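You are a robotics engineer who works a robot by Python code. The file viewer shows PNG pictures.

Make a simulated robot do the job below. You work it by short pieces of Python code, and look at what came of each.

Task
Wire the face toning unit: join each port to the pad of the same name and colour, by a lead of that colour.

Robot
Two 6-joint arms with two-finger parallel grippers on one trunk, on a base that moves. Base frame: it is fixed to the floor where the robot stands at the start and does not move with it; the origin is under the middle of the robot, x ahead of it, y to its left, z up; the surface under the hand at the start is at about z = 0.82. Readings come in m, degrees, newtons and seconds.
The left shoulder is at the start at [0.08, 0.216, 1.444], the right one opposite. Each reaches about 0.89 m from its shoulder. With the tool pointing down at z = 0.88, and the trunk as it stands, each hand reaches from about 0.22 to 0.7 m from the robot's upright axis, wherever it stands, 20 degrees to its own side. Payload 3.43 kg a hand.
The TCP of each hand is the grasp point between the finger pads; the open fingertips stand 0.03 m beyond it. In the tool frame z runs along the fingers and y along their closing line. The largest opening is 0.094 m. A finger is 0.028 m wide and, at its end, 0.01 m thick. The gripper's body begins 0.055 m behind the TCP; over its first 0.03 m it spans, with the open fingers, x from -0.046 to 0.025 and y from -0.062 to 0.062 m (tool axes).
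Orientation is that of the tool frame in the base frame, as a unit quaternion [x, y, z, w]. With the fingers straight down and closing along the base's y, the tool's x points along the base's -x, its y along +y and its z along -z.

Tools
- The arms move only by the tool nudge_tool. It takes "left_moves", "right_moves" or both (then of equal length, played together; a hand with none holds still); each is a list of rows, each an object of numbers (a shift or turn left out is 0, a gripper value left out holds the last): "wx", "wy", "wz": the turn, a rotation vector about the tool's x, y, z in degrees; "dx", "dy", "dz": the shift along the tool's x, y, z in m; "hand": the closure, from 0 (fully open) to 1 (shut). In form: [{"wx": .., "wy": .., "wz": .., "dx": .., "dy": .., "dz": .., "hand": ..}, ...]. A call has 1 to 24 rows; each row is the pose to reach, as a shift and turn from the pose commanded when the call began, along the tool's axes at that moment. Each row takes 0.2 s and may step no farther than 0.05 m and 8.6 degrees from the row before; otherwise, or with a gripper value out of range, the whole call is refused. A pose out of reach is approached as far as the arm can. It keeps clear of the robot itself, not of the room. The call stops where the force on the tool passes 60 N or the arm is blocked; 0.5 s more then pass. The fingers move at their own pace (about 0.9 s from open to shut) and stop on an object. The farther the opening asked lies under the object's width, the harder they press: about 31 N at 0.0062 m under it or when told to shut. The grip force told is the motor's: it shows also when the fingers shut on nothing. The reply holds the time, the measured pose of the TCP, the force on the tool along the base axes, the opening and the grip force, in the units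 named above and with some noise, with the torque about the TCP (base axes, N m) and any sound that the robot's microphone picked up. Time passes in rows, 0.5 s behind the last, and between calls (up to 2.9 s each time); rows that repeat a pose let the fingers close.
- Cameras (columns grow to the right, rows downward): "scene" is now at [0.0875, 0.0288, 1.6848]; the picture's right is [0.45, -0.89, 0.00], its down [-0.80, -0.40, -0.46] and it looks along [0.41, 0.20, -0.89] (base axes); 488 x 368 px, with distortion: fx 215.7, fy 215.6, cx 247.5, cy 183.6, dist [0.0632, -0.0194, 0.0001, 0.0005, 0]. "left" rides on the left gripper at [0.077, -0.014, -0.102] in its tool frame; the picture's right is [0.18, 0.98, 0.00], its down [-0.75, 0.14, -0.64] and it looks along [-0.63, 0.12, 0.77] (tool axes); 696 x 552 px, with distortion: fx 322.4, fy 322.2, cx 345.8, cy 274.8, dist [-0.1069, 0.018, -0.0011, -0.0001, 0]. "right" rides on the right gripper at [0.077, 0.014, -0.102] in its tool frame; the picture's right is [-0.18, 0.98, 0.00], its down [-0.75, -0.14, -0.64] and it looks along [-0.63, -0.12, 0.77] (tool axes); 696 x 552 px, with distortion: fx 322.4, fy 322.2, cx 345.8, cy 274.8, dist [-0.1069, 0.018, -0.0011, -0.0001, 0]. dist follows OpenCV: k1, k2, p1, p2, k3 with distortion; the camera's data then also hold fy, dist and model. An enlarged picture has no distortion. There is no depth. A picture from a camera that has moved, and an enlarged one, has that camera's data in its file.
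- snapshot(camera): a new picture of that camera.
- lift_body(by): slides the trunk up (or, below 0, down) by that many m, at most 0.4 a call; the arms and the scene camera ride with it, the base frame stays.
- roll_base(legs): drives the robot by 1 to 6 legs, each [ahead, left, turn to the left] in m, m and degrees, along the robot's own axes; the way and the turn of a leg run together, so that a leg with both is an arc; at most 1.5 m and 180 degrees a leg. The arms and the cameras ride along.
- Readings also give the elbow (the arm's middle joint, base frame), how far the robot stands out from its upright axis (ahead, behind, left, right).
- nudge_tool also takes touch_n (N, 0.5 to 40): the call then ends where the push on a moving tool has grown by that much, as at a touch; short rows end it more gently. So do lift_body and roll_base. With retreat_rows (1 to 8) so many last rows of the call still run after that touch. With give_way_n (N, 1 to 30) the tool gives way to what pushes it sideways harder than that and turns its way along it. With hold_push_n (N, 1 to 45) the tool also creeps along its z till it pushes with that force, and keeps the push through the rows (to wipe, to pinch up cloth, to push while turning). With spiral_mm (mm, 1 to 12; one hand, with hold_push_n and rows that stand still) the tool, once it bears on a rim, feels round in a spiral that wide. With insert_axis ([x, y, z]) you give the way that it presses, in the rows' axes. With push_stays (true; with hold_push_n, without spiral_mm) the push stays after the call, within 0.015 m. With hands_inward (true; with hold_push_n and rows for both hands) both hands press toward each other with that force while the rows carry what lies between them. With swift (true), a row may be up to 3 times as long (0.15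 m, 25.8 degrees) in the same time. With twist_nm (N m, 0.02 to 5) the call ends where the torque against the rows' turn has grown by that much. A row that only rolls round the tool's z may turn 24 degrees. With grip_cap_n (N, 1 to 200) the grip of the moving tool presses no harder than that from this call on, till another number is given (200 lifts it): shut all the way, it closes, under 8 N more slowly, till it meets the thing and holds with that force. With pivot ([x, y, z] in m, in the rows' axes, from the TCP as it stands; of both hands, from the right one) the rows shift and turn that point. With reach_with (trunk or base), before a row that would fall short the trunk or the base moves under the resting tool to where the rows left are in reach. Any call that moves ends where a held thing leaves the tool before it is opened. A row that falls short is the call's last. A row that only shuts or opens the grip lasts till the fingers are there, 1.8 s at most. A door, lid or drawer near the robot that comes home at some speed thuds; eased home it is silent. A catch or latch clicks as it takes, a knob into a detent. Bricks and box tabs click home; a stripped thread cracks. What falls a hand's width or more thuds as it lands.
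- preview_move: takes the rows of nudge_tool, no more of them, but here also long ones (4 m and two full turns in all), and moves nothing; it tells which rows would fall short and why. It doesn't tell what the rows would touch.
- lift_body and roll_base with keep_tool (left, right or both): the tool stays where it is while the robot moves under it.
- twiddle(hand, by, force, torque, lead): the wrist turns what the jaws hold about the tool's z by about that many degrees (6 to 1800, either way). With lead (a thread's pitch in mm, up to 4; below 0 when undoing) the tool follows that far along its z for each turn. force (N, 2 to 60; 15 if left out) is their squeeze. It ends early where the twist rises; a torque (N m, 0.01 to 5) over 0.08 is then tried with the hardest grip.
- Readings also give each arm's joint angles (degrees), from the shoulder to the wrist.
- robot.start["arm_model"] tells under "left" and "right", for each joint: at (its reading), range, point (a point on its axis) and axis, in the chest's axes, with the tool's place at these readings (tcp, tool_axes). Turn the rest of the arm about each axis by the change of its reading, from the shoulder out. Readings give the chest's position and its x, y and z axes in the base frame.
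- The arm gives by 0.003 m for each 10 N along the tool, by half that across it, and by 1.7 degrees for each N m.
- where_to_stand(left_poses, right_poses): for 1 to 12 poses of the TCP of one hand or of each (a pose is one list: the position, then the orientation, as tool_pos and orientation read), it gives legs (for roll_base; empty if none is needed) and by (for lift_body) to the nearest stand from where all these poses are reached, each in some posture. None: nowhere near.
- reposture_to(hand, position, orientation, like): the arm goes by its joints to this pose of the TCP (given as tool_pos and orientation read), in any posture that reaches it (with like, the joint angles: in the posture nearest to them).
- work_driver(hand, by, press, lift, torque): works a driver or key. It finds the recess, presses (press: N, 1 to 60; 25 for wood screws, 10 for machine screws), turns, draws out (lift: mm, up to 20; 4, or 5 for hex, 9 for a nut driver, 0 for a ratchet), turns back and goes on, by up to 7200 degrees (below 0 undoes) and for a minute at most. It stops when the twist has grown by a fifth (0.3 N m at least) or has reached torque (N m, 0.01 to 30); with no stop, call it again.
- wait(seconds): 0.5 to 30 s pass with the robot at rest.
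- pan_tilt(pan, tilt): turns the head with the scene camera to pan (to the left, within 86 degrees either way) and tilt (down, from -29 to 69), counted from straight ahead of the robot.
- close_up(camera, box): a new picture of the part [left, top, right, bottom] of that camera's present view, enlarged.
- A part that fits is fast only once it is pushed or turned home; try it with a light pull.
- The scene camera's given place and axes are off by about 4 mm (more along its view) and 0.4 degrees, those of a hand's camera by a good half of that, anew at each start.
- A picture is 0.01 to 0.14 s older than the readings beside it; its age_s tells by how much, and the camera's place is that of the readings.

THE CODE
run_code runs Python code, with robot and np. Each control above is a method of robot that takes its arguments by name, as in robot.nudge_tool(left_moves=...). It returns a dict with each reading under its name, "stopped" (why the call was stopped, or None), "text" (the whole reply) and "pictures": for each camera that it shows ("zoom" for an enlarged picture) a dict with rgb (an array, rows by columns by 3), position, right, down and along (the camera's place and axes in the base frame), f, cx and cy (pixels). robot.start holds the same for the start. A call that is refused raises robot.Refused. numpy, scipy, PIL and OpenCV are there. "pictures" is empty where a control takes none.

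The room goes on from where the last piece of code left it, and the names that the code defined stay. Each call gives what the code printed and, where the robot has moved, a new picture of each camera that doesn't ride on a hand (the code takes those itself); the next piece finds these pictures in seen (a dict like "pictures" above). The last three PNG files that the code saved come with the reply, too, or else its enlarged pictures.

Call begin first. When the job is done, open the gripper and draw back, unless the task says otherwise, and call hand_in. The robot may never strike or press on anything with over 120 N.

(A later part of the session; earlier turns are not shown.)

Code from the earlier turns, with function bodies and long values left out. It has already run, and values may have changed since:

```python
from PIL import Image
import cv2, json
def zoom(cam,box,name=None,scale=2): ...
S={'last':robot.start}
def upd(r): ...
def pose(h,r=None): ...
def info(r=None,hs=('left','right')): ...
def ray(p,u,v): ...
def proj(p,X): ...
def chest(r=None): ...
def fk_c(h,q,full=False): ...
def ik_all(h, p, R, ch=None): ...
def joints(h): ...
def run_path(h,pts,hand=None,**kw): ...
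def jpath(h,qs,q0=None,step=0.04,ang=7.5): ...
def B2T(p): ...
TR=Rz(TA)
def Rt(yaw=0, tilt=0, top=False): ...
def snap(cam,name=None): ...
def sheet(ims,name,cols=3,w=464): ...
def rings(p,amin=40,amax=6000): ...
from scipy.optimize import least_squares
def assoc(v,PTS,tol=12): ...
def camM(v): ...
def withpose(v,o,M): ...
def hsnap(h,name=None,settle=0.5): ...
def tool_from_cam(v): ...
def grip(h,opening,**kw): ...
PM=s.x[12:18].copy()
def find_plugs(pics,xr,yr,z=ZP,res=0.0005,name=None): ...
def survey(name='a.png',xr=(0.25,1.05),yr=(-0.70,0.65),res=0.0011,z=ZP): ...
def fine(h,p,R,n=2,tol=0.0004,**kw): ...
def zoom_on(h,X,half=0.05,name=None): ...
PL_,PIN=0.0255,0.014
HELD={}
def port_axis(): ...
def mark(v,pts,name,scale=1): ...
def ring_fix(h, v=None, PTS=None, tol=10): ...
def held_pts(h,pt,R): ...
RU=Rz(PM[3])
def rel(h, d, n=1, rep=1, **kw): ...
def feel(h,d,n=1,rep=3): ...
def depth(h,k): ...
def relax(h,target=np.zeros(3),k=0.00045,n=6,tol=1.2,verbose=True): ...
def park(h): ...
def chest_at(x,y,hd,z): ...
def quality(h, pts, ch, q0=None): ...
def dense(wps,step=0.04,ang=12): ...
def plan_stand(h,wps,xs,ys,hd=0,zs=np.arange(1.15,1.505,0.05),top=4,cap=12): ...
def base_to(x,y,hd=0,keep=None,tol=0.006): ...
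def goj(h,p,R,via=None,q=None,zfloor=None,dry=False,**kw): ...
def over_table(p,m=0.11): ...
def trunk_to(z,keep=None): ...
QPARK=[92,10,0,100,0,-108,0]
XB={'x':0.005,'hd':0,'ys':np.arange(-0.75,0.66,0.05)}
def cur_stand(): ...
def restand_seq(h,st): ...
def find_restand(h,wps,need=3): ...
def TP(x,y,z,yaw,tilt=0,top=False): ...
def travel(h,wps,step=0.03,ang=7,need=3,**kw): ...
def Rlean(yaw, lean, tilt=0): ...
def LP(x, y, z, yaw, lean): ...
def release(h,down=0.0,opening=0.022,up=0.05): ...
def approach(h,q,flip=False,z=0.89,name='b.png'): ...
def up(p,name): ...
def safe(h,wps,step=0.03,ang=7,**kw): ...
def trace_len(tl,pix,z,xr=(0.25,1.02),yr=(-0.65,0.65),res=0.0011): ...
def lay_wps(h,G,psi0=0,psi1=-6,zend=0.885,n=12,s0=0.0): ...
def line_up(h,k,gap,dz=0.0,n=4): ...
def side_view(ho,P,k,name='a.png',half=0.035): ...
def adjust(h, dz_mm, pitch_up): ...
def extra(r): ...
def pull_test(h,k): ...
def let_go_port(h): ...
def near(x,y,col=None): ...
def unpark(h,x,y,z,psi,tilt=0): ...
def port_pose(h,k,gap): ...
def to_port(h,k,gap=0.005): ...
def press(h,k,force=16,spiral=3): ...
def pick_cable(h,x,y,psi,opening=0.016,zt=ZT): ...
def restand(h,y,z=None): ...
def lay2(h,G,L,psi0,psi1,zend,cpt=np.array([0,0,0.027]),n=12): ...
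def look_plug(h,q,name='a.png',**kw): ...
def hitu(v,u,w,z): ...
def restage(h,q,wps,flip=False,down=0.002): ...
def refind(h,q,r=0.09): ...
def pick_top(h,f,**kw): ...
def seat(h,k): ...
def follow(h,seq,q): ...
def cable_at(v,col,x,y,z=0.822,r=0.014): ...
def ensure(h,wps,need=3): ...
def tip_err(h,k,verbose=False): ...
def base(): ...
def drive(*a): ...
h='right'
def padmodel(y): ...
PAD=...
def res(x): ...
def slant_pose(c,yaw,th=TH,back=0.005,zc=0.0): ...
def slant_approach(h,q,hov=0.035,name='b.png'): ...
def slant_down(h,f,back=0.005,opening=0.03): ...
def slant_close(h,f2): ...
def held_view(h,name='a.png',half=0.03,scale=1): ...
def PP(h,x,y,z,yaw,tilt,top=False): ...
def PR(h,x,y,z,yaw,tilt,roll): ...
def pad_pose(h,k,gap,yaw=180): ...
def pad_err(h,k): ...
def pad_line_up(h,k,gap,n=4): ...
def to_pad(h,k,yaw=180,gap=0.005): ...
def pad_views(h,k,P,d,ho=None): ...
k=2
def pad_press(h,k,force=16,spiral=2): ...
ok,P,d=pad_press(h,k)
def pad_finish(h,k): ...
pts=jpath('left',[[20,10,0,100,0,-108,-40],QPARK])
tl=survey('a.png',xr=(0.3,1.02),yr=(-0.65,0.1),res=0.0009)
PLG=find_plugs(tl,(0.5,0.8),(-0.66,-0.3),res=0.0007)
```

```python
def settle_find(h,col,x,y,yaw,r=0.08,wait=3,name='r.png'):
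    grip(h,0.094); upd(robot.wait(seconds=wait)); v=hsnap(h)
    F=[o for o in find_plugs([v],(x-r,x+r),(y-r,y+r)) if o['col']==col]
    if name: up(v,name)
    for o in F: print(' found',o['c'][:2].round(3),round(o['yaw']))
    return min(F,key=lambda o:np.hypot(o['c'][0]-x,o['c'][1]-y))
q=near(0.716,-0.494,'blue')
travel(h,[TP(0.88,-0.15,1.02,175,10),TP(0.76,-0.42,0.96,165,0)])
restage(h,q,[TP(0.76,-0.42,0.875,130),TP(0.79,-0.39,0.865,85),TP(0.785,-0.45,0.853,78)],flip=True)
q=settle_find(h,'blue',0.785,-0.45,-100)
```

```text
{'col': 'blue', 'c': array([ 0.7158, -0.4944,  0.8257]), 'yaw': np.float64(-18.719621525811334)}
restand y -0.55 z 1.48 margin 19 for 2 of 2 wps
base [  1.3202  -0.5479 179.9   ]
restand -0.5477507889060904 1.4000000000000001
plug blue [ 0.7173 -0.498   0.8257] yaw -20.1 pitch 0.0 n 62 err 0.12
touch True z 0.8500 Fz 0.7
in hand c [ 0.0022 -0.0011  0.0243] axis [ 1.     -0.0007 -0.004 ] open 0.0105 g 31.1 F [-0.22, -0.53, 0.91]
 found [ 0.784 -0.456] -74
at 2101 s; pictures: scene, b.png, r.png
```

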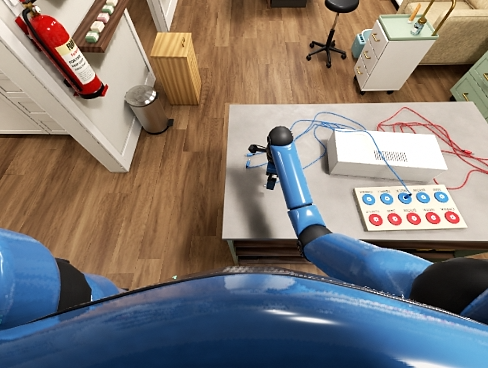

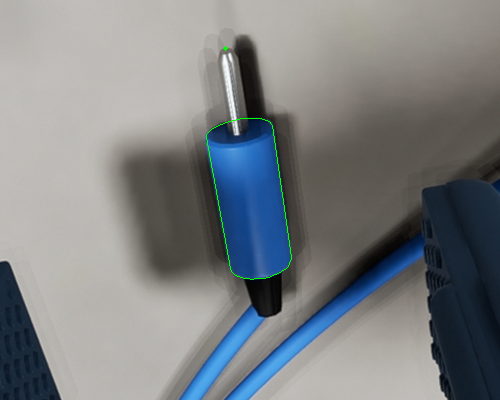

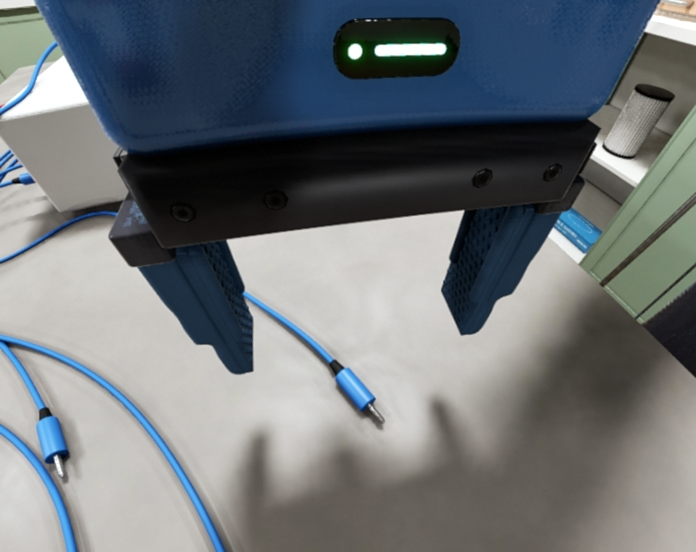

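```python
UC=PM[:3].copy(); UC[2]=0
def unit_dist(X):
    L=RU.T@(np.array(X)-UC); lo=np.array([0,-0.203,0.8]); hi=np.array([0.168,0.203,0.931])
    return float(np.linalg.norm(np.maximum(np.maximum(lo-L,L-hi),0)))
def arm_clear(h,q,ch):
    c,C=ch; p,R,pts,_=fk_c(h,q,True); p=c+C@p; R=C@R; el=c+C@pts[3]; w=c+C@pts[5]
    sph=[(w+(el-w)*t,0.055) for t in np.linspace(0,1,6)]+[(p+R@np.array([0,0,z]),0.045) for z in (-0.13,-0.165)]
    sph+=[(p+R@np.array([x,y,z]),0.004) for x in (-0.046,0.025) for y in (-0.062,0.062) for z in (-0.055,-0.11)]+[(p+R@np.array([0.083,0.014,-0.11]),0.033)]
    return min(unit_dist(X)-r for X,r in sph)
def path_clear(h,wps):
    q=joints(h); m=9
    for p,R in dense([pose(h)]+wps,0.02,8)[1:]:
        s=ik_all(h,p,R); q=min(s,key=lambda a:np.abs(a-q).max()); m=min(m,arm_clear(h,q,chest()))
    return m
def slant_pick(h,q):
    grip(h,0.06); p,R=slant_pose(q['c'],q['yaw'])
    st=plan_stand(h,[(p+[0,0,0.10],R),(p,R)],[XB['x']],XB['ys'],hd=180,cap=25,top=1)
    assert st; print('clearance at grasp %.3f'%arm_clear(h,st[3],chest_at(st[0],st[1],180,st[2])))
    assert arm_clear(h,st[3],chest_at(st[0],st[1],180,st[2]))>0.008
    travel(h,[(p+[0,0,0.10],R)])
    ensure(h,[(p+[0,0,0.035],R),(p-[0,0,0.005],R)],need=8)
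    cl=path_clear(h,[(p,R)]); print('clear %.3f'%cl); assert cl>0.008
    safe(h,[(p+[0,0,0.035],R)],step=0.02)
    f=look_plug(h,q,'b.png')
    f2,zc=slant_down(h,f); assert zc<0.8222,'corner too high'
    slant_close(h,f2)
    safe(h,[(pose(h)[0]+[0,0,0.06],None)],step=0.012)
    held_view(h,'b.png')
travel(h,[(pose(h)[0]+[0,0,0.03],pose(h)[1])])
slant_pick(h,q)
```

```text
margin 24.9 x 1.31 y -0.25 z 1.30 [-24.  35.   0.  67.  59. -89. 104.]
clearance at grasp 0.077
restand -0.34999999999999964 1.35 22.121824997508455
base [  1.3062  -0.3495 180.5   ]
clear 0.011
plug blue [ 0.7847 -0.4581  0.8257] yaw -72.7 pitch 0.0 n 63 err 0.25
plug blue [ 0.7837 -0.4577  0.8257] yaw -72.8 pitch 0.0 n 59 err 0.15
touch True corner z 0.8209 F [-0.31, 0.65, 1.05] M [0.06, -0.01, 0.03]
plug in hand [-0.007   0.0022  0.0324] ahead of corner 5.5 mm
fit 62 0.12
in hand [-0.006   0.0015  0.0317] [0.4979 0.0059 0.8672] ahead of corner 5.5 mm
open 0.0104 F [-0.67, -0.16, 1.2]
at 2123 s; pictures: scene, b.png
```

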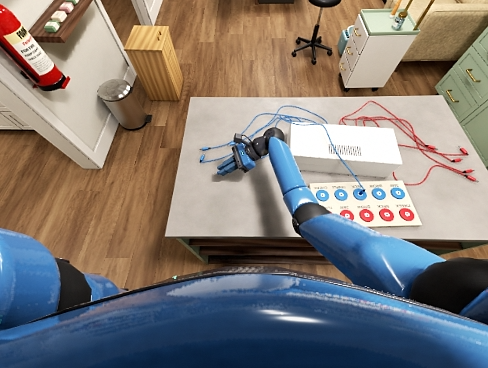

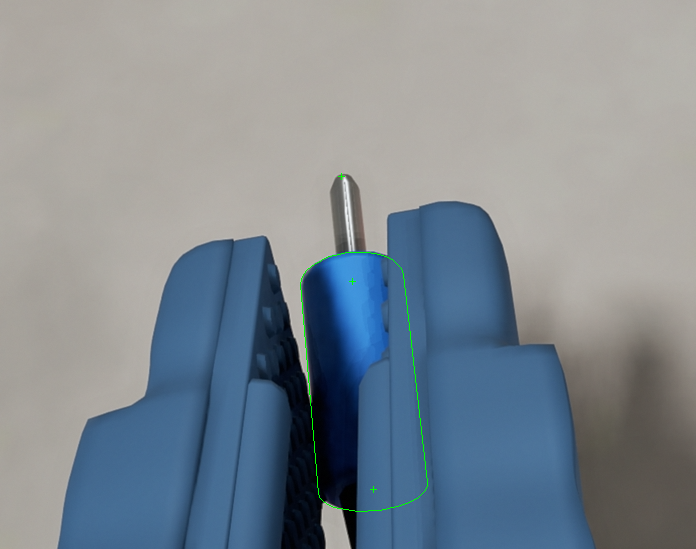

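```python
W1=[PR(h,0.70,-0.42,1.02,270,62,180),PR(h,0.54,-0.35,1.10,235,72,180),PR(h,0.46,-0.22,1.22,205,80,160),PR(h,0.47,-0.10,1.33,195,85,130)]
W2=[PR(h,0.53,-0.07,1.40,195,88,110),PR(h,0.66,0.02,1.37,192,85,100)]
W3=[PR(h,0.72,0.10,1.24,190,68,75),PR(h,0.78,0.17,1.06,185,45,40),PR(h,0.849,0.213,0.93,180,30,0)]
print(plan_stand(h,[pose(h)]+W1+W2+W3,[XB['x']],XB['ys'],hd=180,top=3,cap=25))
travel(h,W1,step=0.012,ang=4)
upd(robot.wait(seconds=1))
z=zoom('scene',[200,80,380,216],'a.png',1.7); info(hs=[h])
```

```text
margin 20.4 x 1.31 y -0.40 z 1.40 [ -9.  29.   0.  51.  59. -92.  77.]
margin 20.0 x 1.31 y -0.35 z 1.40 [-14.  32.   0.  46.  60. -87.  78.]
margin 18.7 x 1.31 y -0.30 z 1.40 [-20.  36.   0.  39.  61. -81.  78.]
(1.315, np.float64(-0.3999999999999997), np.float64(1.4000000000000001), array([ -8.99  ,  29.3259,   0.    ,  50.7658,  58.873 , -92.2106,  77.1465]))
t=2136.9 stopped=None
 right p=[0.5077, 0.0453, 1.3382] q=[0.481, -0.561, -0.11, 0.664] F=[-0.2, 0.3, -1.5] M=[0.02, 0.0, 0.02] open=0.0104 g=31.0 j=[10.0, 49.5, 0.0, 89.1, 29.7, -58.1, 110.8]
at 2137 s; pictures: scene, a.png
```

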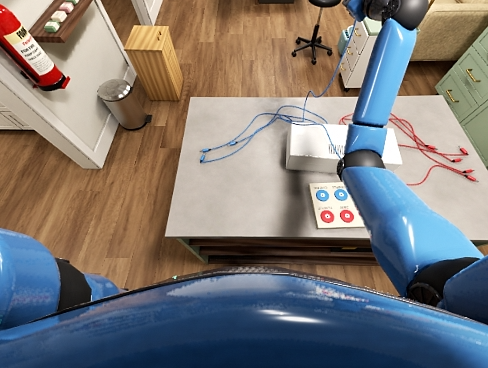

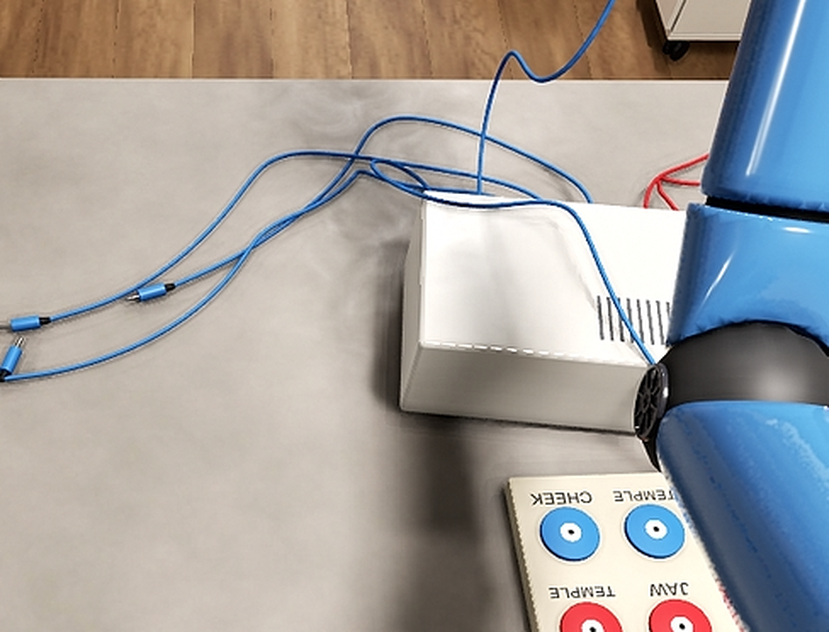

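```python
travel(h,W2,step=0.01,ang=4,touch_n=3)
travel(h,W3[:1],step=0.012,ang=4)
restand(h,-0.25,1.48)
travel(h,W3[1:],step=0.012,ang=4,touch_n=3)
k=0; P,d=to_pad(h,k); pad_views(h,k,P,d)
z=zoom('scene',[210,95,390,231],'c.png',1.5)
```

```text
base [  1.3162  -0.2508 179.8   ]
 tip [-0.2  0.4 16.8] rings 1 fix [ 0.1  0.4 -0.2]
 tip [1.  0.4 5.4] rings 2 fix [ 2.2 -0.1 -0. ]
 tip [-1.3  0.   4.2] rings 1 fix [ 0.3 -0.2 -0.3]
 tip [1.6 0.3 5.6] rings 2 fix [1.8 0.5 0.6]
at 2178 s; pictures: scene, a.png, c.png
```

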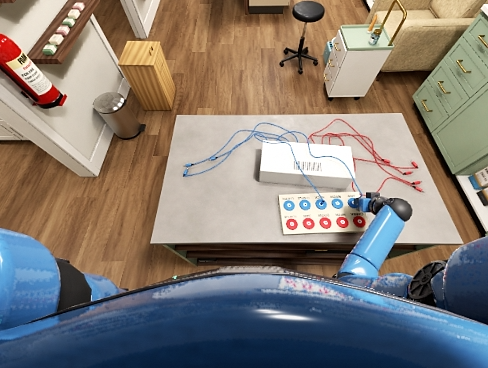

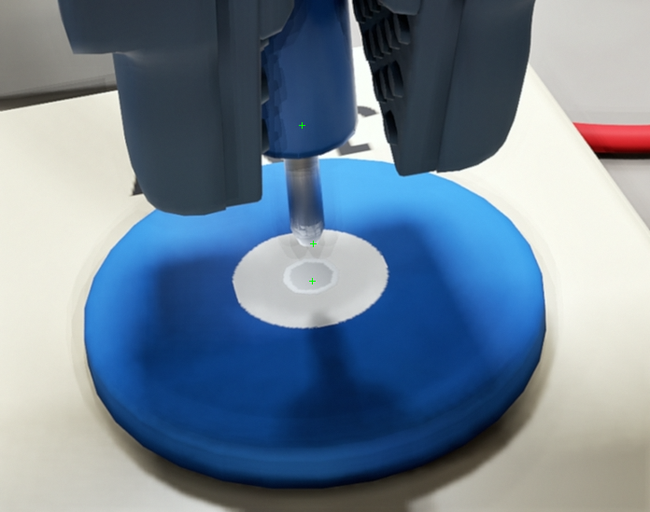

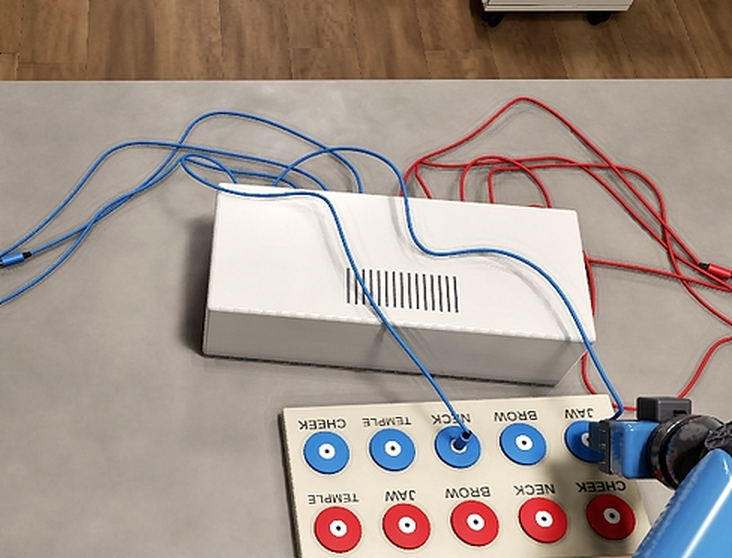

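```python
def ring_edges(v,C,rng=0.0022,R0=0.008):
    im=v.setdefault('sat',cv2.GaussianBlur((lambda a:(a.max(2)-a.min(2))/(a.max(2)+8))(np.asarray(v['rgb']).astype(np.float32)),(0,0),0.6))
    br=v.setdefault('mn',cv2.GaussianBlur(np.asarray(v['rgb']).astype(np.float32).min(2),(0,0),0.6))
    out=[]; rs=np.linspace(R0-rng,R0+rng,31)
    if (C-v['position'])@v['along']<0.05: return out
    for t in np.linspace(0,2*np.pi,40,endpoint=False):
        uv=proj(v,C+np.outer(rs,[np.cos(t),np.sin(t),0])).astype(np.float32)
        if uv.min()<2 or uv[:,0].max()>im.shape[1]-3 or uv[:,1].max()>im.shape[0]-3: continue
        s=cv2.remap(im,uv[:,0][None],uv[:,1][None],cv2.INTER_LINEAR)[0]; b=cv2.remap(br,uv[:,0][None],uv[:,1][None],cv2.INTER_LINEAR)[0]
        if s[:3].mean()>0.28 or s[-3:].mean()<0.5 or b[:3].mean()<b[-3:].mean()+35: continue
        mid=(b[:3].mean()+b[-3:].mean())/2; j=np.nonzero(b<mid)[0]
        if not len(j) or j[0]==0: continue
        j=j[0]; f=(b[j-1]-mid)/(b[j-1]-b[j]); out.append(uv[j-1]*(1-f)+uv[j]*f)
    return out
def pad_fix(v,k=None):
    o,M=camM(v); x=np.zeros(4); cnt={}
    for it,rng in enumerate((0.003,0.0018)):
        w=withpose(v,o+x[:3]/1000,M); w.pop('sat',None); D=[]; C=[]; cnt={}
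        for j in range(10):
            E=ring_edges(w,PAD[j],rng)
            if len(E)>=10: cnt[j]=len(E); D+=[ray(w,*e)[1] for e in E]; C+=[PAD[j]]*len(E)
        if not D: return np.zeros(3),{}
        D=np.array(D); C=np.array(C)
        def res(x):
            oo=o+x[:3]/1000; t=(C[:,2]-oo[2])/D[:,2]; X=oo+D*t[:,None]
            return np.r_[(np.linalg.norm((X-C)[:,:2],axis=1)*1000-8-x[3])/(0.6*(t/0.15)**2),x[:3]/1.2,x[3]/0.3]
        x=least_squares(res,x,loss='soft_l1').x
    return x[:3]/1000,cnt
def pad_err(h,k):
    v=hsnap(h,settle=0); d,cnt=pad_fix(v,k)
    pt,Rr=tool_from_cam(v); P=held_pts(h,pt+d,Rr)
    return B2T(P[0]-PAD[k]),cnt,P,d
for i in range(2):
    e,cnt,P,d=pad_err(h,k); print(e*1000,cnt,B2T(d)*1000)
P,d=pad_line_up(h,k,0.006); pad_views(h,k,P,d)
```

```text
[1.6648 0.2923 5.5115] {0: 37, 1: 40, 2: 25, 5: 28} [1.8677 0.4828 0.4927]
[1.6716 0.2931 5.5172] {0: 37, 1: 40, 2: 25, 5: 28} [1.8745 0.4835 0.4984]
 tip [1.7 0.3 5.6] rings {0: 37, 1: 40, 2: 25, 5: 28} fix [1.9 0.5 0.5]
 tip [ 0.5 -0.6  5.3] rings {0: 37, 1: 40, 2: 24, 5: 27} fix [ 0.6 -0.5 -0.3]
 tip [0.4 0.3 6.1] rings {0: 37, 1: 40, 2: 25, 5: 26} fix [ 1.3  0.5 -0.1]
at 2180 s; pictures: scene, a.png
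```

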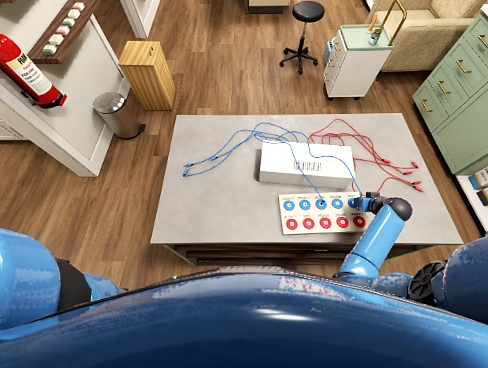

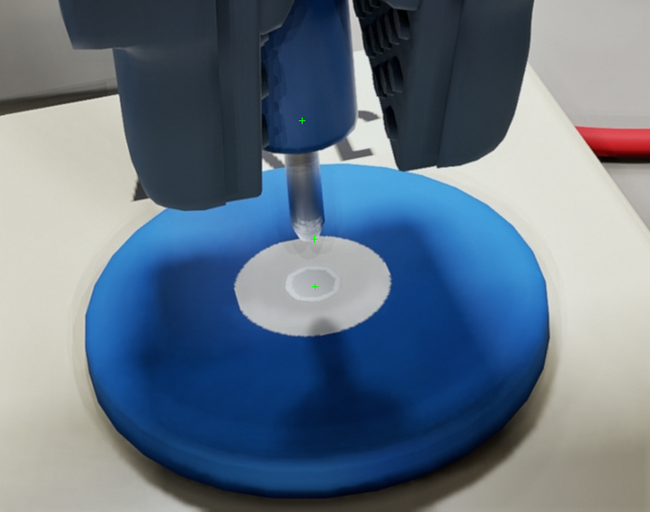

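```python
ok,P,d=pad_press(h,k); assert ok
pad_finish(h,k)
travel(h,[TP(0.93,0.15,1.02,180,15)])
tl=survey('a.png',xr=(0.3,1.02),yr=(-0.65,0.1),res=0.0009)
PLG=find_plugs(tl,(0.5,0.8),(-0.66,-0.3),res=0.0007)
for o in PLG: print(o['col'],o['c'][:2].round(3),round(o['yaw']))
```

```text
['the right tool went since the first touch: [0.0005, 0.0009, -0.0067]', 'heard: snap', 'stops so far: 1', 'stopped in row 6 (right hand): it sank and bears again, or is held from two sides; the commanded pose is now the measured one'] [2.8, -1.6, 1.3]
depth [ -0.4   0.2 -13.6] {0: 11, 1: 30, 2: 25, 5: 40, 6: 21}
pull 3.7 N, depth 13.7 -> 13.7 []
red [ 0.606 -0.651] -179
blue [ 0.679 -0.545] 165
blue [ 0.639 -0.536] -80
blue [ 0.6  -0.42] -85
blue [ 0.529 -0.309] 140
at 2196 s; pictures: scene, b.png, a.png
```

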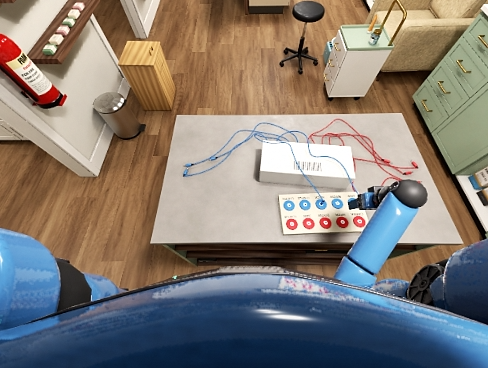

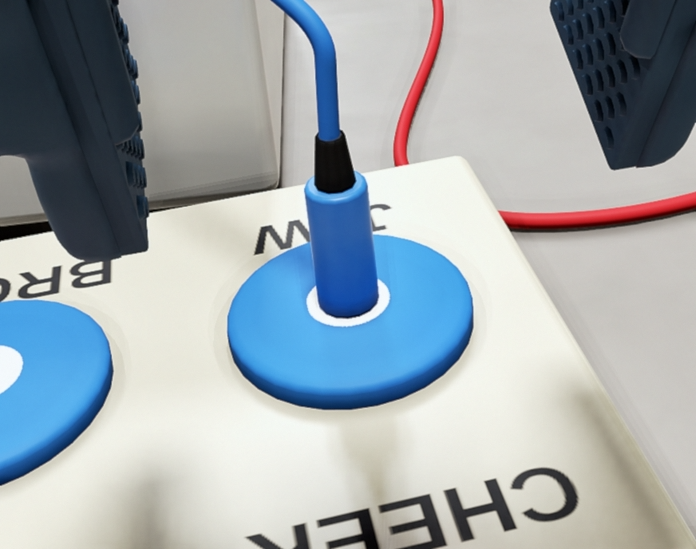

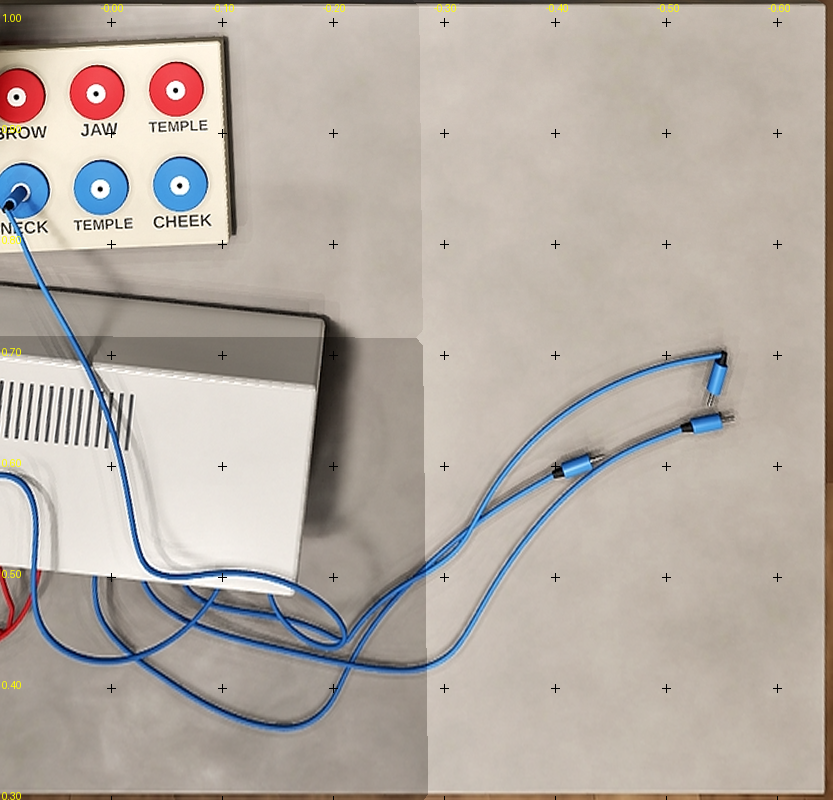

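```python
import inspect
tl=survey('a.png',(0.35,1.02),(-0.68,0.62),0.0011)
print(base(), cur_stand(), B2T(pose('right')[0]))
```

```text
[  1.3162  -0.2508 179.8   ] (np.float64(1.3161545083052988), np.float64(-0.2507666649848753), 1.4786) [0.9305 0.1532 1.0208]
at 2196 s; pictures: a.png
```

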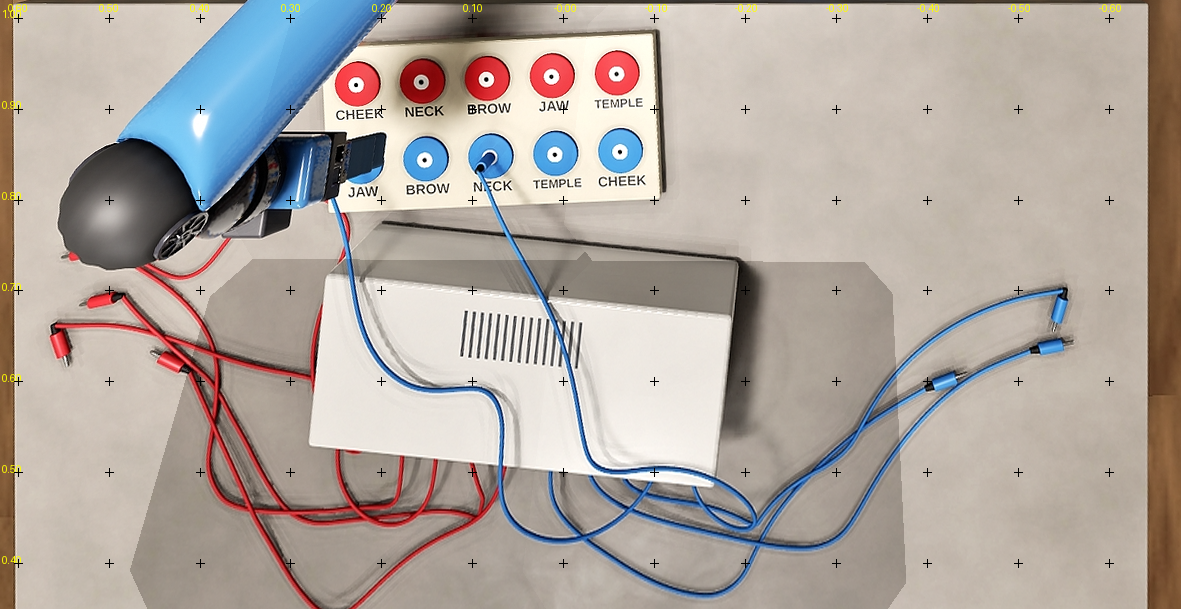

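```python
h='right'
xr,yr=(0.5,0.85),(-0.64,-0.3)
tl=survey('a.png',xr,yr,0.0005)
PLG=find_plugs(tl,xr,yr,res=0.0007)
for o in PLG: print(o)
for psi0,psi1 in ((165,258),(-15,78)):
    print(psi0,psi1)
    plan_stand(h,[TP(0.679,-0.545,0.92,psi0),TP(0.679,-0.545,0.849,psi0),TP(0.72,-0.50,0.90,(psi0+psi1)/2),TP(0.77,-0.47,0.88,psi1),TP(0.77,-0.47,0.853,psi1)],[XB['x']],XB['ys'],hd=180)
```

```text
{'col': 'blue', 'c': array([ 0.6791, -0.5446,  0.8257]), 'yaw': np.float64(164.70833435129708)}
{'col': 'blue', 'c': array([ 0.6387, -0.5358,  0.8257]), 'yaw': np.float64(-79.01811311707628)}
{'col': 'blue', 'c': array([ 0.5997, -0.4205,  0.8257]), 'yaw': np.float64(-85.6883062626235)}
{'col': 'blue', 'c': array([ 0.5294, -0.3093,  0.8257]), 'yaw': np.float64(139.6525562562117)}
165 258
margin 15.1 x 1.31 y -0.65 z 1.40 [-11.  37.   0.  58.  -0. -95.  26.]
margin 15.0 x 1.31 y -0.70 z 1.40 [ -6.  35.   0.  61.  -0. -96.  21.]
margin 11.5 x 1.31 y -0.60 z 1.40 [-16.  40.   0.  53.  -0. -93.  31.]
margin 8.1 x 1.31 y -0.55 z 1.35 [-21.  43.   0.  56.  -0. -99.  36.]
-15 78
at 2196 s; pictures: a.png
```

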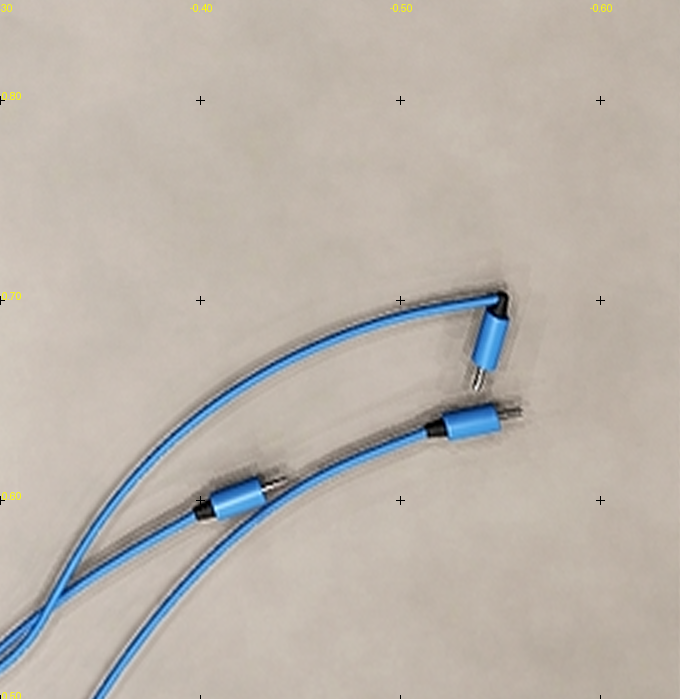

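```python
robot.pan_tilt(pan=80,tilt=30)
v=snap('scene'); Image.fromarray(np.asarray(v['rgb']).astype(np.uint8)).resize((976,736)).save('a.png')
upd(robot.pan_tilt(pan=0,tilt=62))
print(B2T(pose('left')[0]))
```

```text
[ 1.2475 -0.8772  0.9951]
at 2200 s; pictures: scene, a.png
```

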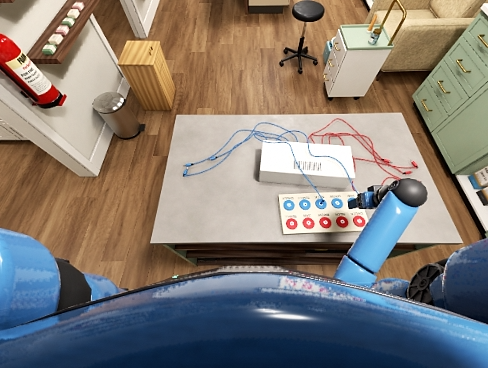

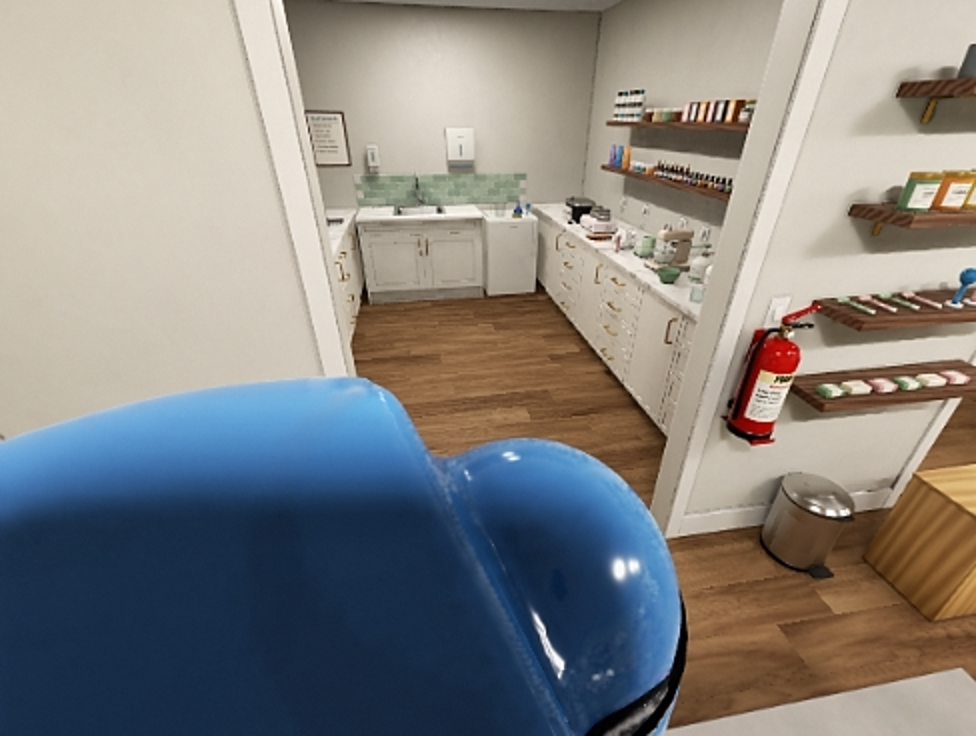

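```python
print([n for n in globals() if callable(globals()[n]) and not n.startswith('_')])
def floor_pt(v,u,w,z=0):
    K=np.array([[v['f'],0,v['cx']],[0,v.get('fy',v['f']),v['cy']],[0,0,1]]); d=np.array(v.get('dist',[0]*5),float)
    x,y=cv2.undistortPoints(np.array([[[u,w]]],float),K,d)[0,0]
    r=np.array(v['right'])*x+np.array(v['down'])*y+np.array(v['along']); p=np.array(v['position']); return B2T(p+r*(z-p[2])/r[2])
for uv in [(335,268),(380,262),(445,253)]: print(floor_pt(v,*uv))
```

```text
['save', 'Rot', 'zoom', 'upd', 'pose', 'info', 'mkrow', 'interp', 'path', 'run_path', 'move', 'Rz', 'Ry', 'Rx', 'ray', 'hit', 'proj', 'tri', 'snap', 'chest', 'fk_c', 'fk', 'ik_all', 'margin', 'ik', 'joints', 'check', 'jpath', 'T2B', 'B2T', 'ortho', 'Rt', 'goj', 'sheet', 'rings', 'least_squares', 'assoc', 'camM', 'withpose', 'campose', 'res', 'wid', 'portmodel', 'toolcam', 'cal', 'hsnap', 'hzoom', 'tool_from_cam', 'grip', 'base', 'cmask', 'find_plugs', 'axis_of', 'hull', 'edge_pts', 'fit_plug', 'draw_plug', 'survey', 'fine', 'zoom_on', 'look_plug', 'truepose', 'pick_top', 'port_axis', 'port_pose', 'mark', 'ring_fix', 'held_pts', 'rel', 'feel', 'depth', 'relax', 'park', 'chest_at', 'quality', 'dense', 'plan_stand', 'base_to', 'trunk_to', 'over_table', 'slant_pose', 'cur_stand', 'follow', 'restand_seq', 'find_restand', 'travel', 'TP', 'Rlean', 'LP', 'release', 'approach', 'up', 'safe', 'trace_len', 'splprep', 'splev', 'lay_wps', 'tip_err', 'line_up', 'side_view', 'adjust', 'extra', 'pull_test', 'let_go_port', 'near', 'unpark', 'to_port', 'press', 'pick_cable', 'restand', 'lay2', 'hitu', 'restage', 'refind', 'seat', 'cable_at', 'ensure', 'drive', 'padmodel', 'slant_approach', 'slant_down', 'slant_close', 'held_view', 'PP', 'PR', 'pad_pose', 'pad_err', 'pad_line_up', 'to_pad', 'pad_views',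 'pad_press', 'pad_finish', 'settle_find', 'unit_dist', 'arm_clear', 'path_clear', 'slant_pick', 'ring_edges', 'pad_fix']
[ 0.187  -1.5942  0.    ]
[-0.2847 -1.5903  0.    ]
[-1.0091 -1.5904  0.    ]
at 2200 s; pictures: none, as the robot has not moved
```

```python
q=near(0.679,-0.545,'blue')
travel(h,[TP(0.90,-0.15,1.05,180,10),TP(0.80,-0.40,1.02,172,0),TP(0.679,-0.545,0.95,165,0)])
print(cur_stand())
restand(h,-0.64,1.40)
f=approach(h,q)
print(cur_stand(),f['c'],f['yaw'])
```

```text
{'col': 'blue', 'c': array([ 0.6791, -0.5446,  0.8257]), 'yaw': np.float64(164.70833435129708)}
restand y -0.60 z 1.50 margin 6 for 3 of 3 wps
base [  1.3187  -0.6101 180.3   ]
(np.float64(1.3186094977808396), np.float64(-0.6100863318925954), 1.4971)
base [  1.3147  -0.6368 180.1   ]
plug blue [ 0.6793 -0.5468  0.8257] yaw 163.8 pitch 0.0 n 61 err 0.12
(np.float64(1.3147570553561287), np.float64(-0.6367510780448521), 1.4015) [ 0.6793 -0.5468  0.8257] 163.81968402638114
at 2221 s; pictures: scene, b.png
```

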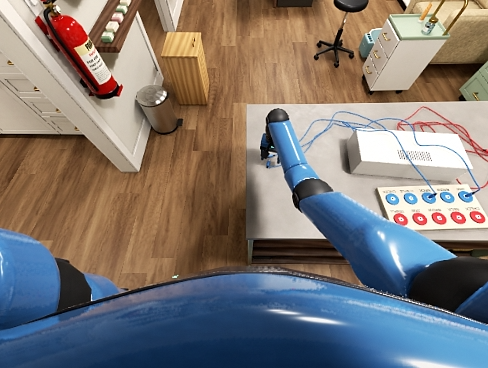

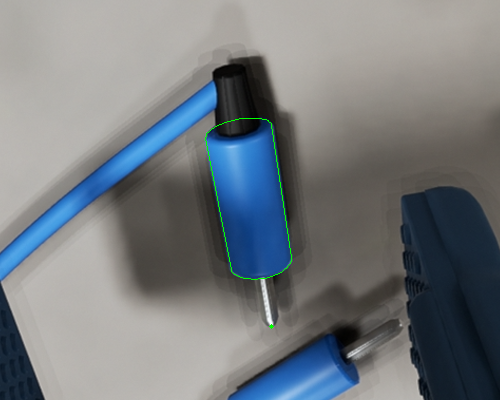

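```python
r=pick_top(h,f,ahead=0.0,flip=False,opening=0.026)
assert r
safe(h,[(pose(h)[0]+[0,0,0.03],None)],step=0.015)
travel(h,[TP(0.73,-0.52,0.885,210),TP(0.775,-0.47,0.875,258),TP(0.775,-0.47,0.853,258)],step=0.02)
release(h,0.002)
q=settle_find(h,'blue',0.775,-0.47,-102)
print(q)
```

```text
touch True z 0.8527 Fz 1.2
in hand c [ 0.0004 -0.0018  0.0269] axis [-1.      0.0056 -0.0026] open 0.0104 g 30.8 F [0.07, 0.22, 0.73]
 found [ 0.774 -0.469] -102
{'col': 'blue', 'c': array([ 0.774 , -0.4693,  0.8257]), 'yaw': np.float64(-102.3157084375118)}
at 2242 s; pictures: scene, r.png
```

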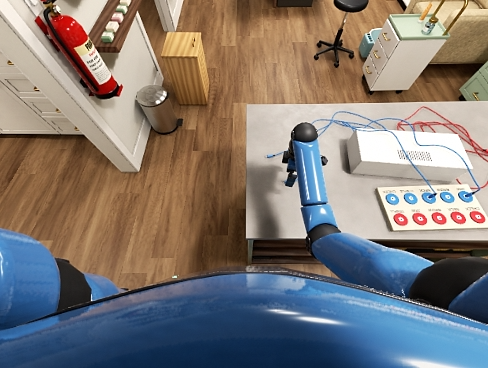

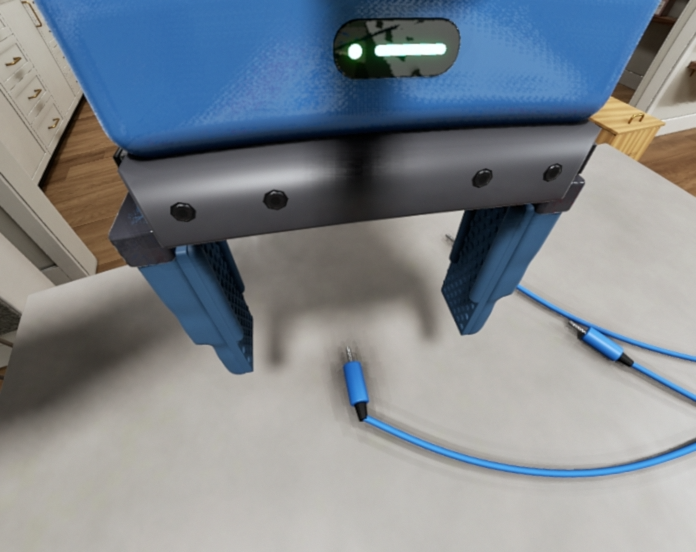

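```python
grip(h,0.06)
travel(h,[TP(0.774,-0.45,0.98,258),TP(0.774,-0.43,0.99,170),TP(0.774,-0.43,0.99,100)])
print(joints(h))
slant_pick(h,q)
print(cur_stand(),joints(h))
```

```text
restand y -0.64 z 1.50 margin 13 for 3 of 3 wps
[  -0.6   17.1    0.    85.2    0.2 -102.3   80.7]
margin 25.9 x 1.31 y -0.55 z 1.45 [  8.  11.   0.  76.  60. -85.  90.]
clearance at grasp 0.109
restand -0.5499999999999998 1.4500000000000002 23.588708623769747
base [  1.3114  -0.5505 179.9   ]
clear 0.060
plug blue [ 0.7745 -0.4685  0.8257] yaw -101.5 pitch 0.0 n 63 err 0.20
plug blue [ 0.7742 -0.4684  0.8257] yaw -101.6 pitch 0.0 n 62 err 0.20
touch True corner z 0.8202 F [0.67, 0.41, 0.93] M [-0.01, -0.02, 0.0]
plug in hand [-0.0067  0.0005  0.0316] ahead of corner 4.9 mm
fit 62 0.14
in hand [-0.006   0.0005  0.0319] [0.4918 0.0021 0.8708] ahead of corner 5.5 mm
open 0.0105 F [-0.34, -0.15, 1.19]
(np.float64(1.3114470441929893), np.float64(-0.5505461836008596), 1.4513) [  8.7  13.8   0.   64.5  61.4 -82.   81.1]
at 2270 s; pictures: scene, b.png
```

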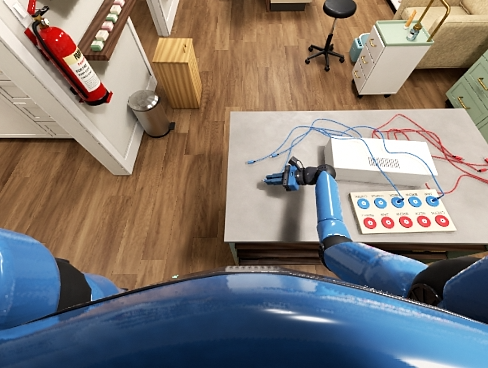

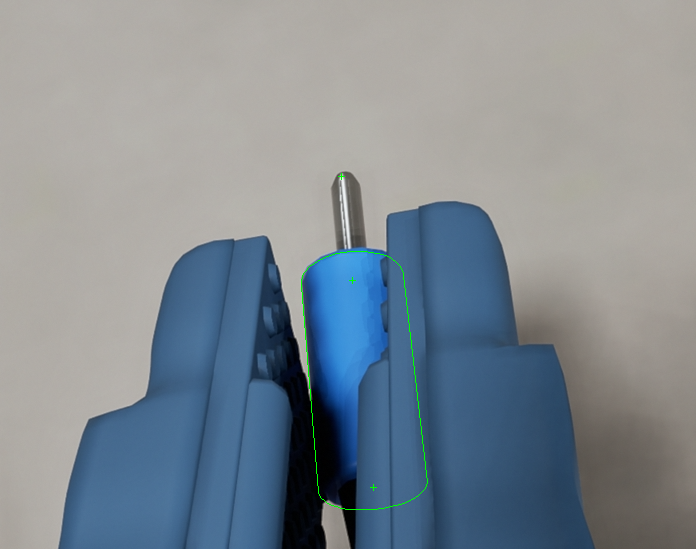

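```python
W=[PR(h,*w) for w in [(0.775,-0.43,1.0,250,62,180),(0.79,-0.37,1.03,215,62,140),(0.81,-0.31,1.03,195,55,90),(0.84,-0.22,1.0,185,42,40),(0.86,-0.067,0.94,180,30,0)]]
plan_stand(h,[pose(h)]+W,[XB['x']],XB['ys'],hd=180)
print(path_clear(h,W))
travel(h,W[:3],step=0.012,ang=4)
print(cur_stand(),joints(h))
zoom('scene',[220,90,400,226],'a.png',1.7)
```

```text
margin 27.3 x 1.31 y -0.55 z 1.50 [  9.  19.   0.  47.  64. -76.  70.]
margin 27.3 x 1.31 y -0.50 z 1.50 [  2.  18.   0.  49.  65. -71.  74.]
margin 20.8 x 1.31 y -0.55 z 1.45 [  9.  14.   0.  64.  61. -82.  81.]
margin 26.3 x 1.31 y -0.45 z 1.50 [ -5.  18.   0.  48.  67. -65.  76.]
0.08790411654446098
restand y -0.70 z 1.45 margin 10 for 3 of 3 wps
base [  1.3213  -0.6945 180.1   ]
(np.float64(1.321203754122428), np.float64(-0.6944236891788783), 1.4511) [ 42.1  -4.1   0.  115.2  44.4 -77.9  36.9]
at 2281 s; pictures: scene, a.png
```

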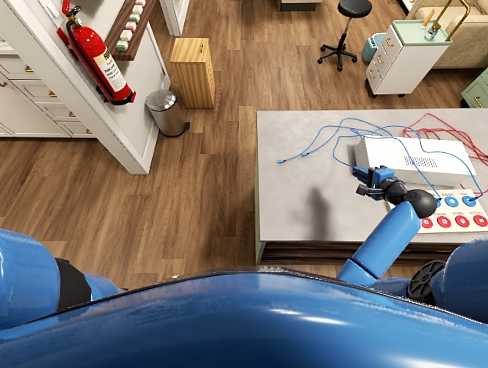

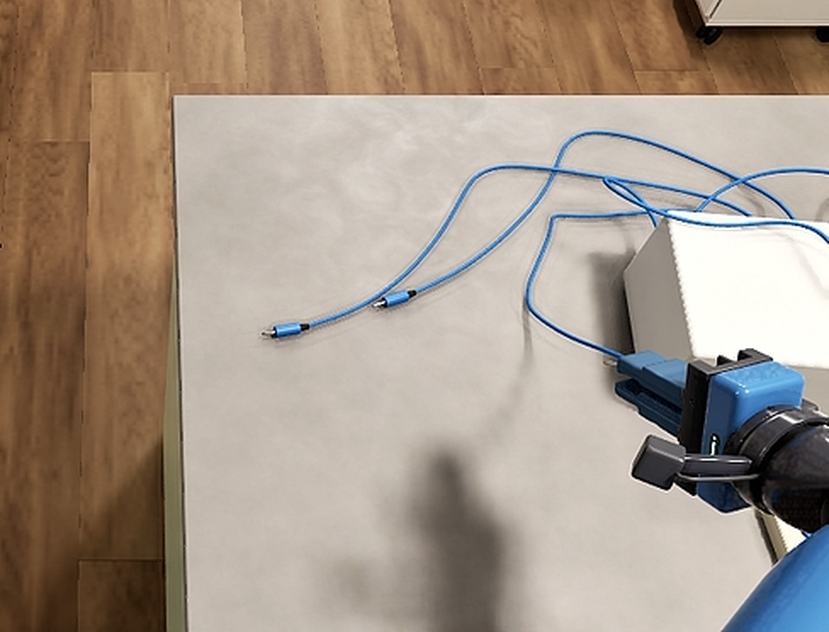

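```python
restand(h,-0.45,1.48)
travel(h,W[3:],step=0.012,ang=4)
k=4
P,d=to_pad(h,k); pad_views(h,k,P,d)
print(cur_stand(),joints(h),S['last'][h+'_mean force'])
```

```text
cannot restand -4.372533684500823
 tip [-0.1  1.8 16.9] rings {1: 28, 2: 22, 3: 39, 4: 40, 8: 40, 9: 16} fix [ 0.1 -0.2  0.7]
 tip [-0.3 -1.5  6. ] rings {1: 24, 2: 24, 3: 36, 4: 39, 8: 40, 9: 25} fix [0.  0.6 0.2]
 tip [0.6 0.6 5. ] rings {1: 22, 2: 24, 3: 35, 4: 37, 8: 40, 9: 27} fix [ 0.1 -0.2 -0.1]
 tip [-0.5 -0.8  5.4] rings {1: 24, 2: 22, 3: 37, 4: 38, 8: 40, 9: 25} fix [0.4 0.9 0. ]
(np.float64(1.321203754122428), np.float64(-0.6944236891788783), 1.4511) [ 58.2  21.6   0.   66.8  26.1 -73.5 -62.3] [0.24, 0.0, 0.04]
at 2294 s; pictures: scene, a.png
```

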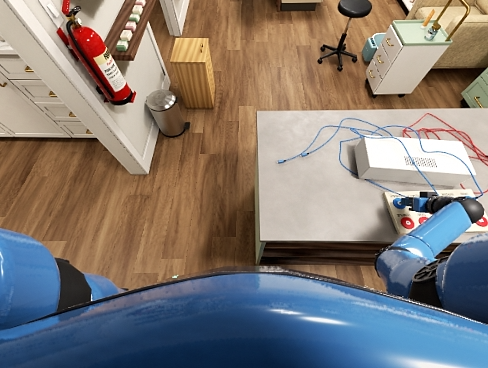

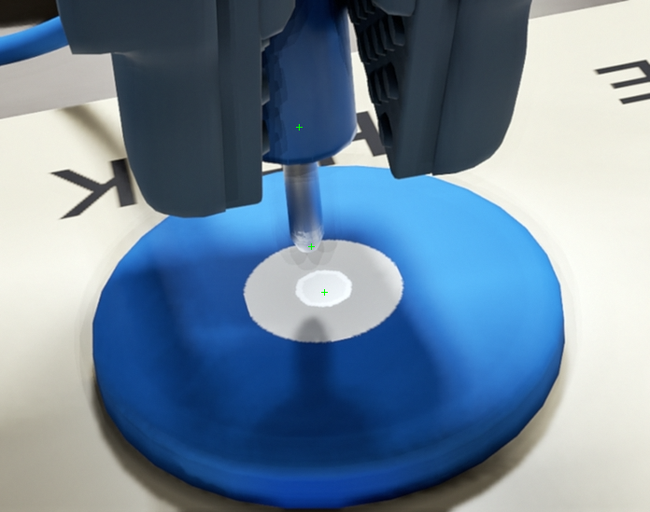

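```python
rel(h,TR@np.array([0.0003,0.0005,-0.001]),rep=0); upd(robot.wait(seconds=0.8)); print((pad_err(h,k)[0]*1000).round(1))
ok,P,d=pad_press(h,k); pad_views(h,k,P,d); assert ok
pad_finish(h,k)
```

```text
[0.1 0.1 3.6]
['the right tool went since the first touch: [0.0003, 0.0008, -0.0068]', 'heard: snap', 'stops so far: 1', 'stopped in row 6 (right hand): it sank and bears again, or is held from two sides; the commanded pose is now the measured one'] [1.5, -1.9, 3.3]
depth [ -1.3  -0.2 -13.3] {1: 26, 2: 15, 3: 29, 4: 11, 8: 40, 9: 40}
pull 4.4 N, depth 13.3 -> 13.6 []
at 2308 s; pictures: scene, a.png, b.png
```

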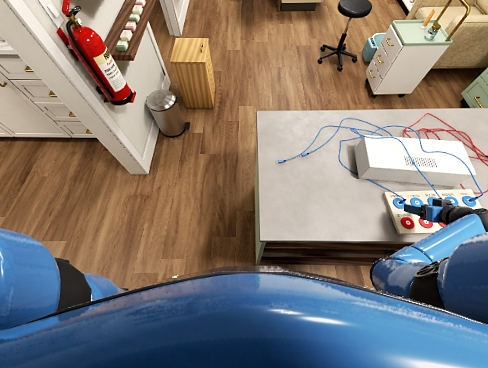

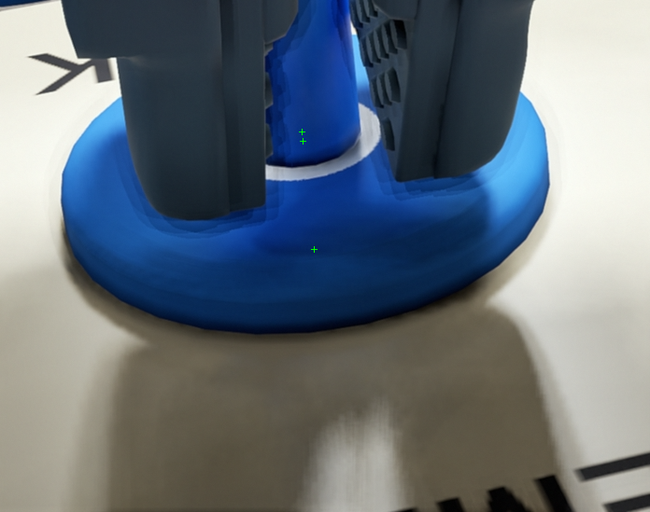

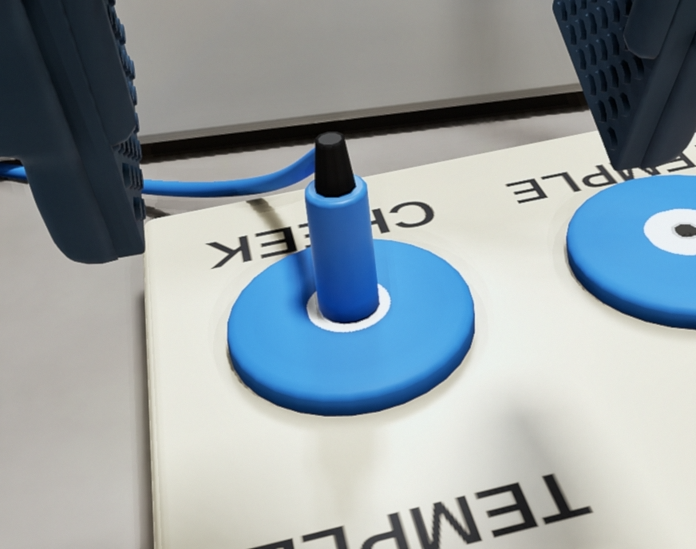

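```python
travel(h,[TP(0.90,-0.10,1.03,180,15)])
grip(h,0.094)
for x,z,t in [(0.50,1.08,45),(0.48,1.10,50),(0.46,1.12,55)]:
    for top in (True,False):
        print(x,z,t,top); plan_stand(h,[TP(x,-0.10,z,180,t,top)],[XB['x']],XB['ys'],hd=180,top=1)
```

```text
0.5 1.08 45 True
margin 18.0 x 1.31 y -0.55 z 1.40 [ 22.  54.   0.  44.  18. -56. 154.]
0.5 1.08 45 False
margin 24.1 x 1.31 y -0.50 z 1.45 [ 17.  49.   0.  44.  16. -51. -23.]
0.48 1.1 50 True
margin 19.9 x 1.31 y -0.55 z 1.40 [ 21.  57.   0.  40.  21. -51. 152.]
0.48 1.1 50 False
margin 27.0 x 1.31 y -0.55 z 1.35 [ 21.  58.   0.  47.  19. -58. -25.]
0.46 1.12 55 True
margin 18.5 x 1.31 y -0.55 z 1.35 [ 21.  60.   0.  43.  22. -52. 154.]
0.46 1.12 55 False
margin 25.9 x 1.31 y -0.50 z 1.40 [ 17.  54.   0.  46.  19. -48. -23.]
at 2310 s; pictures: scene
```

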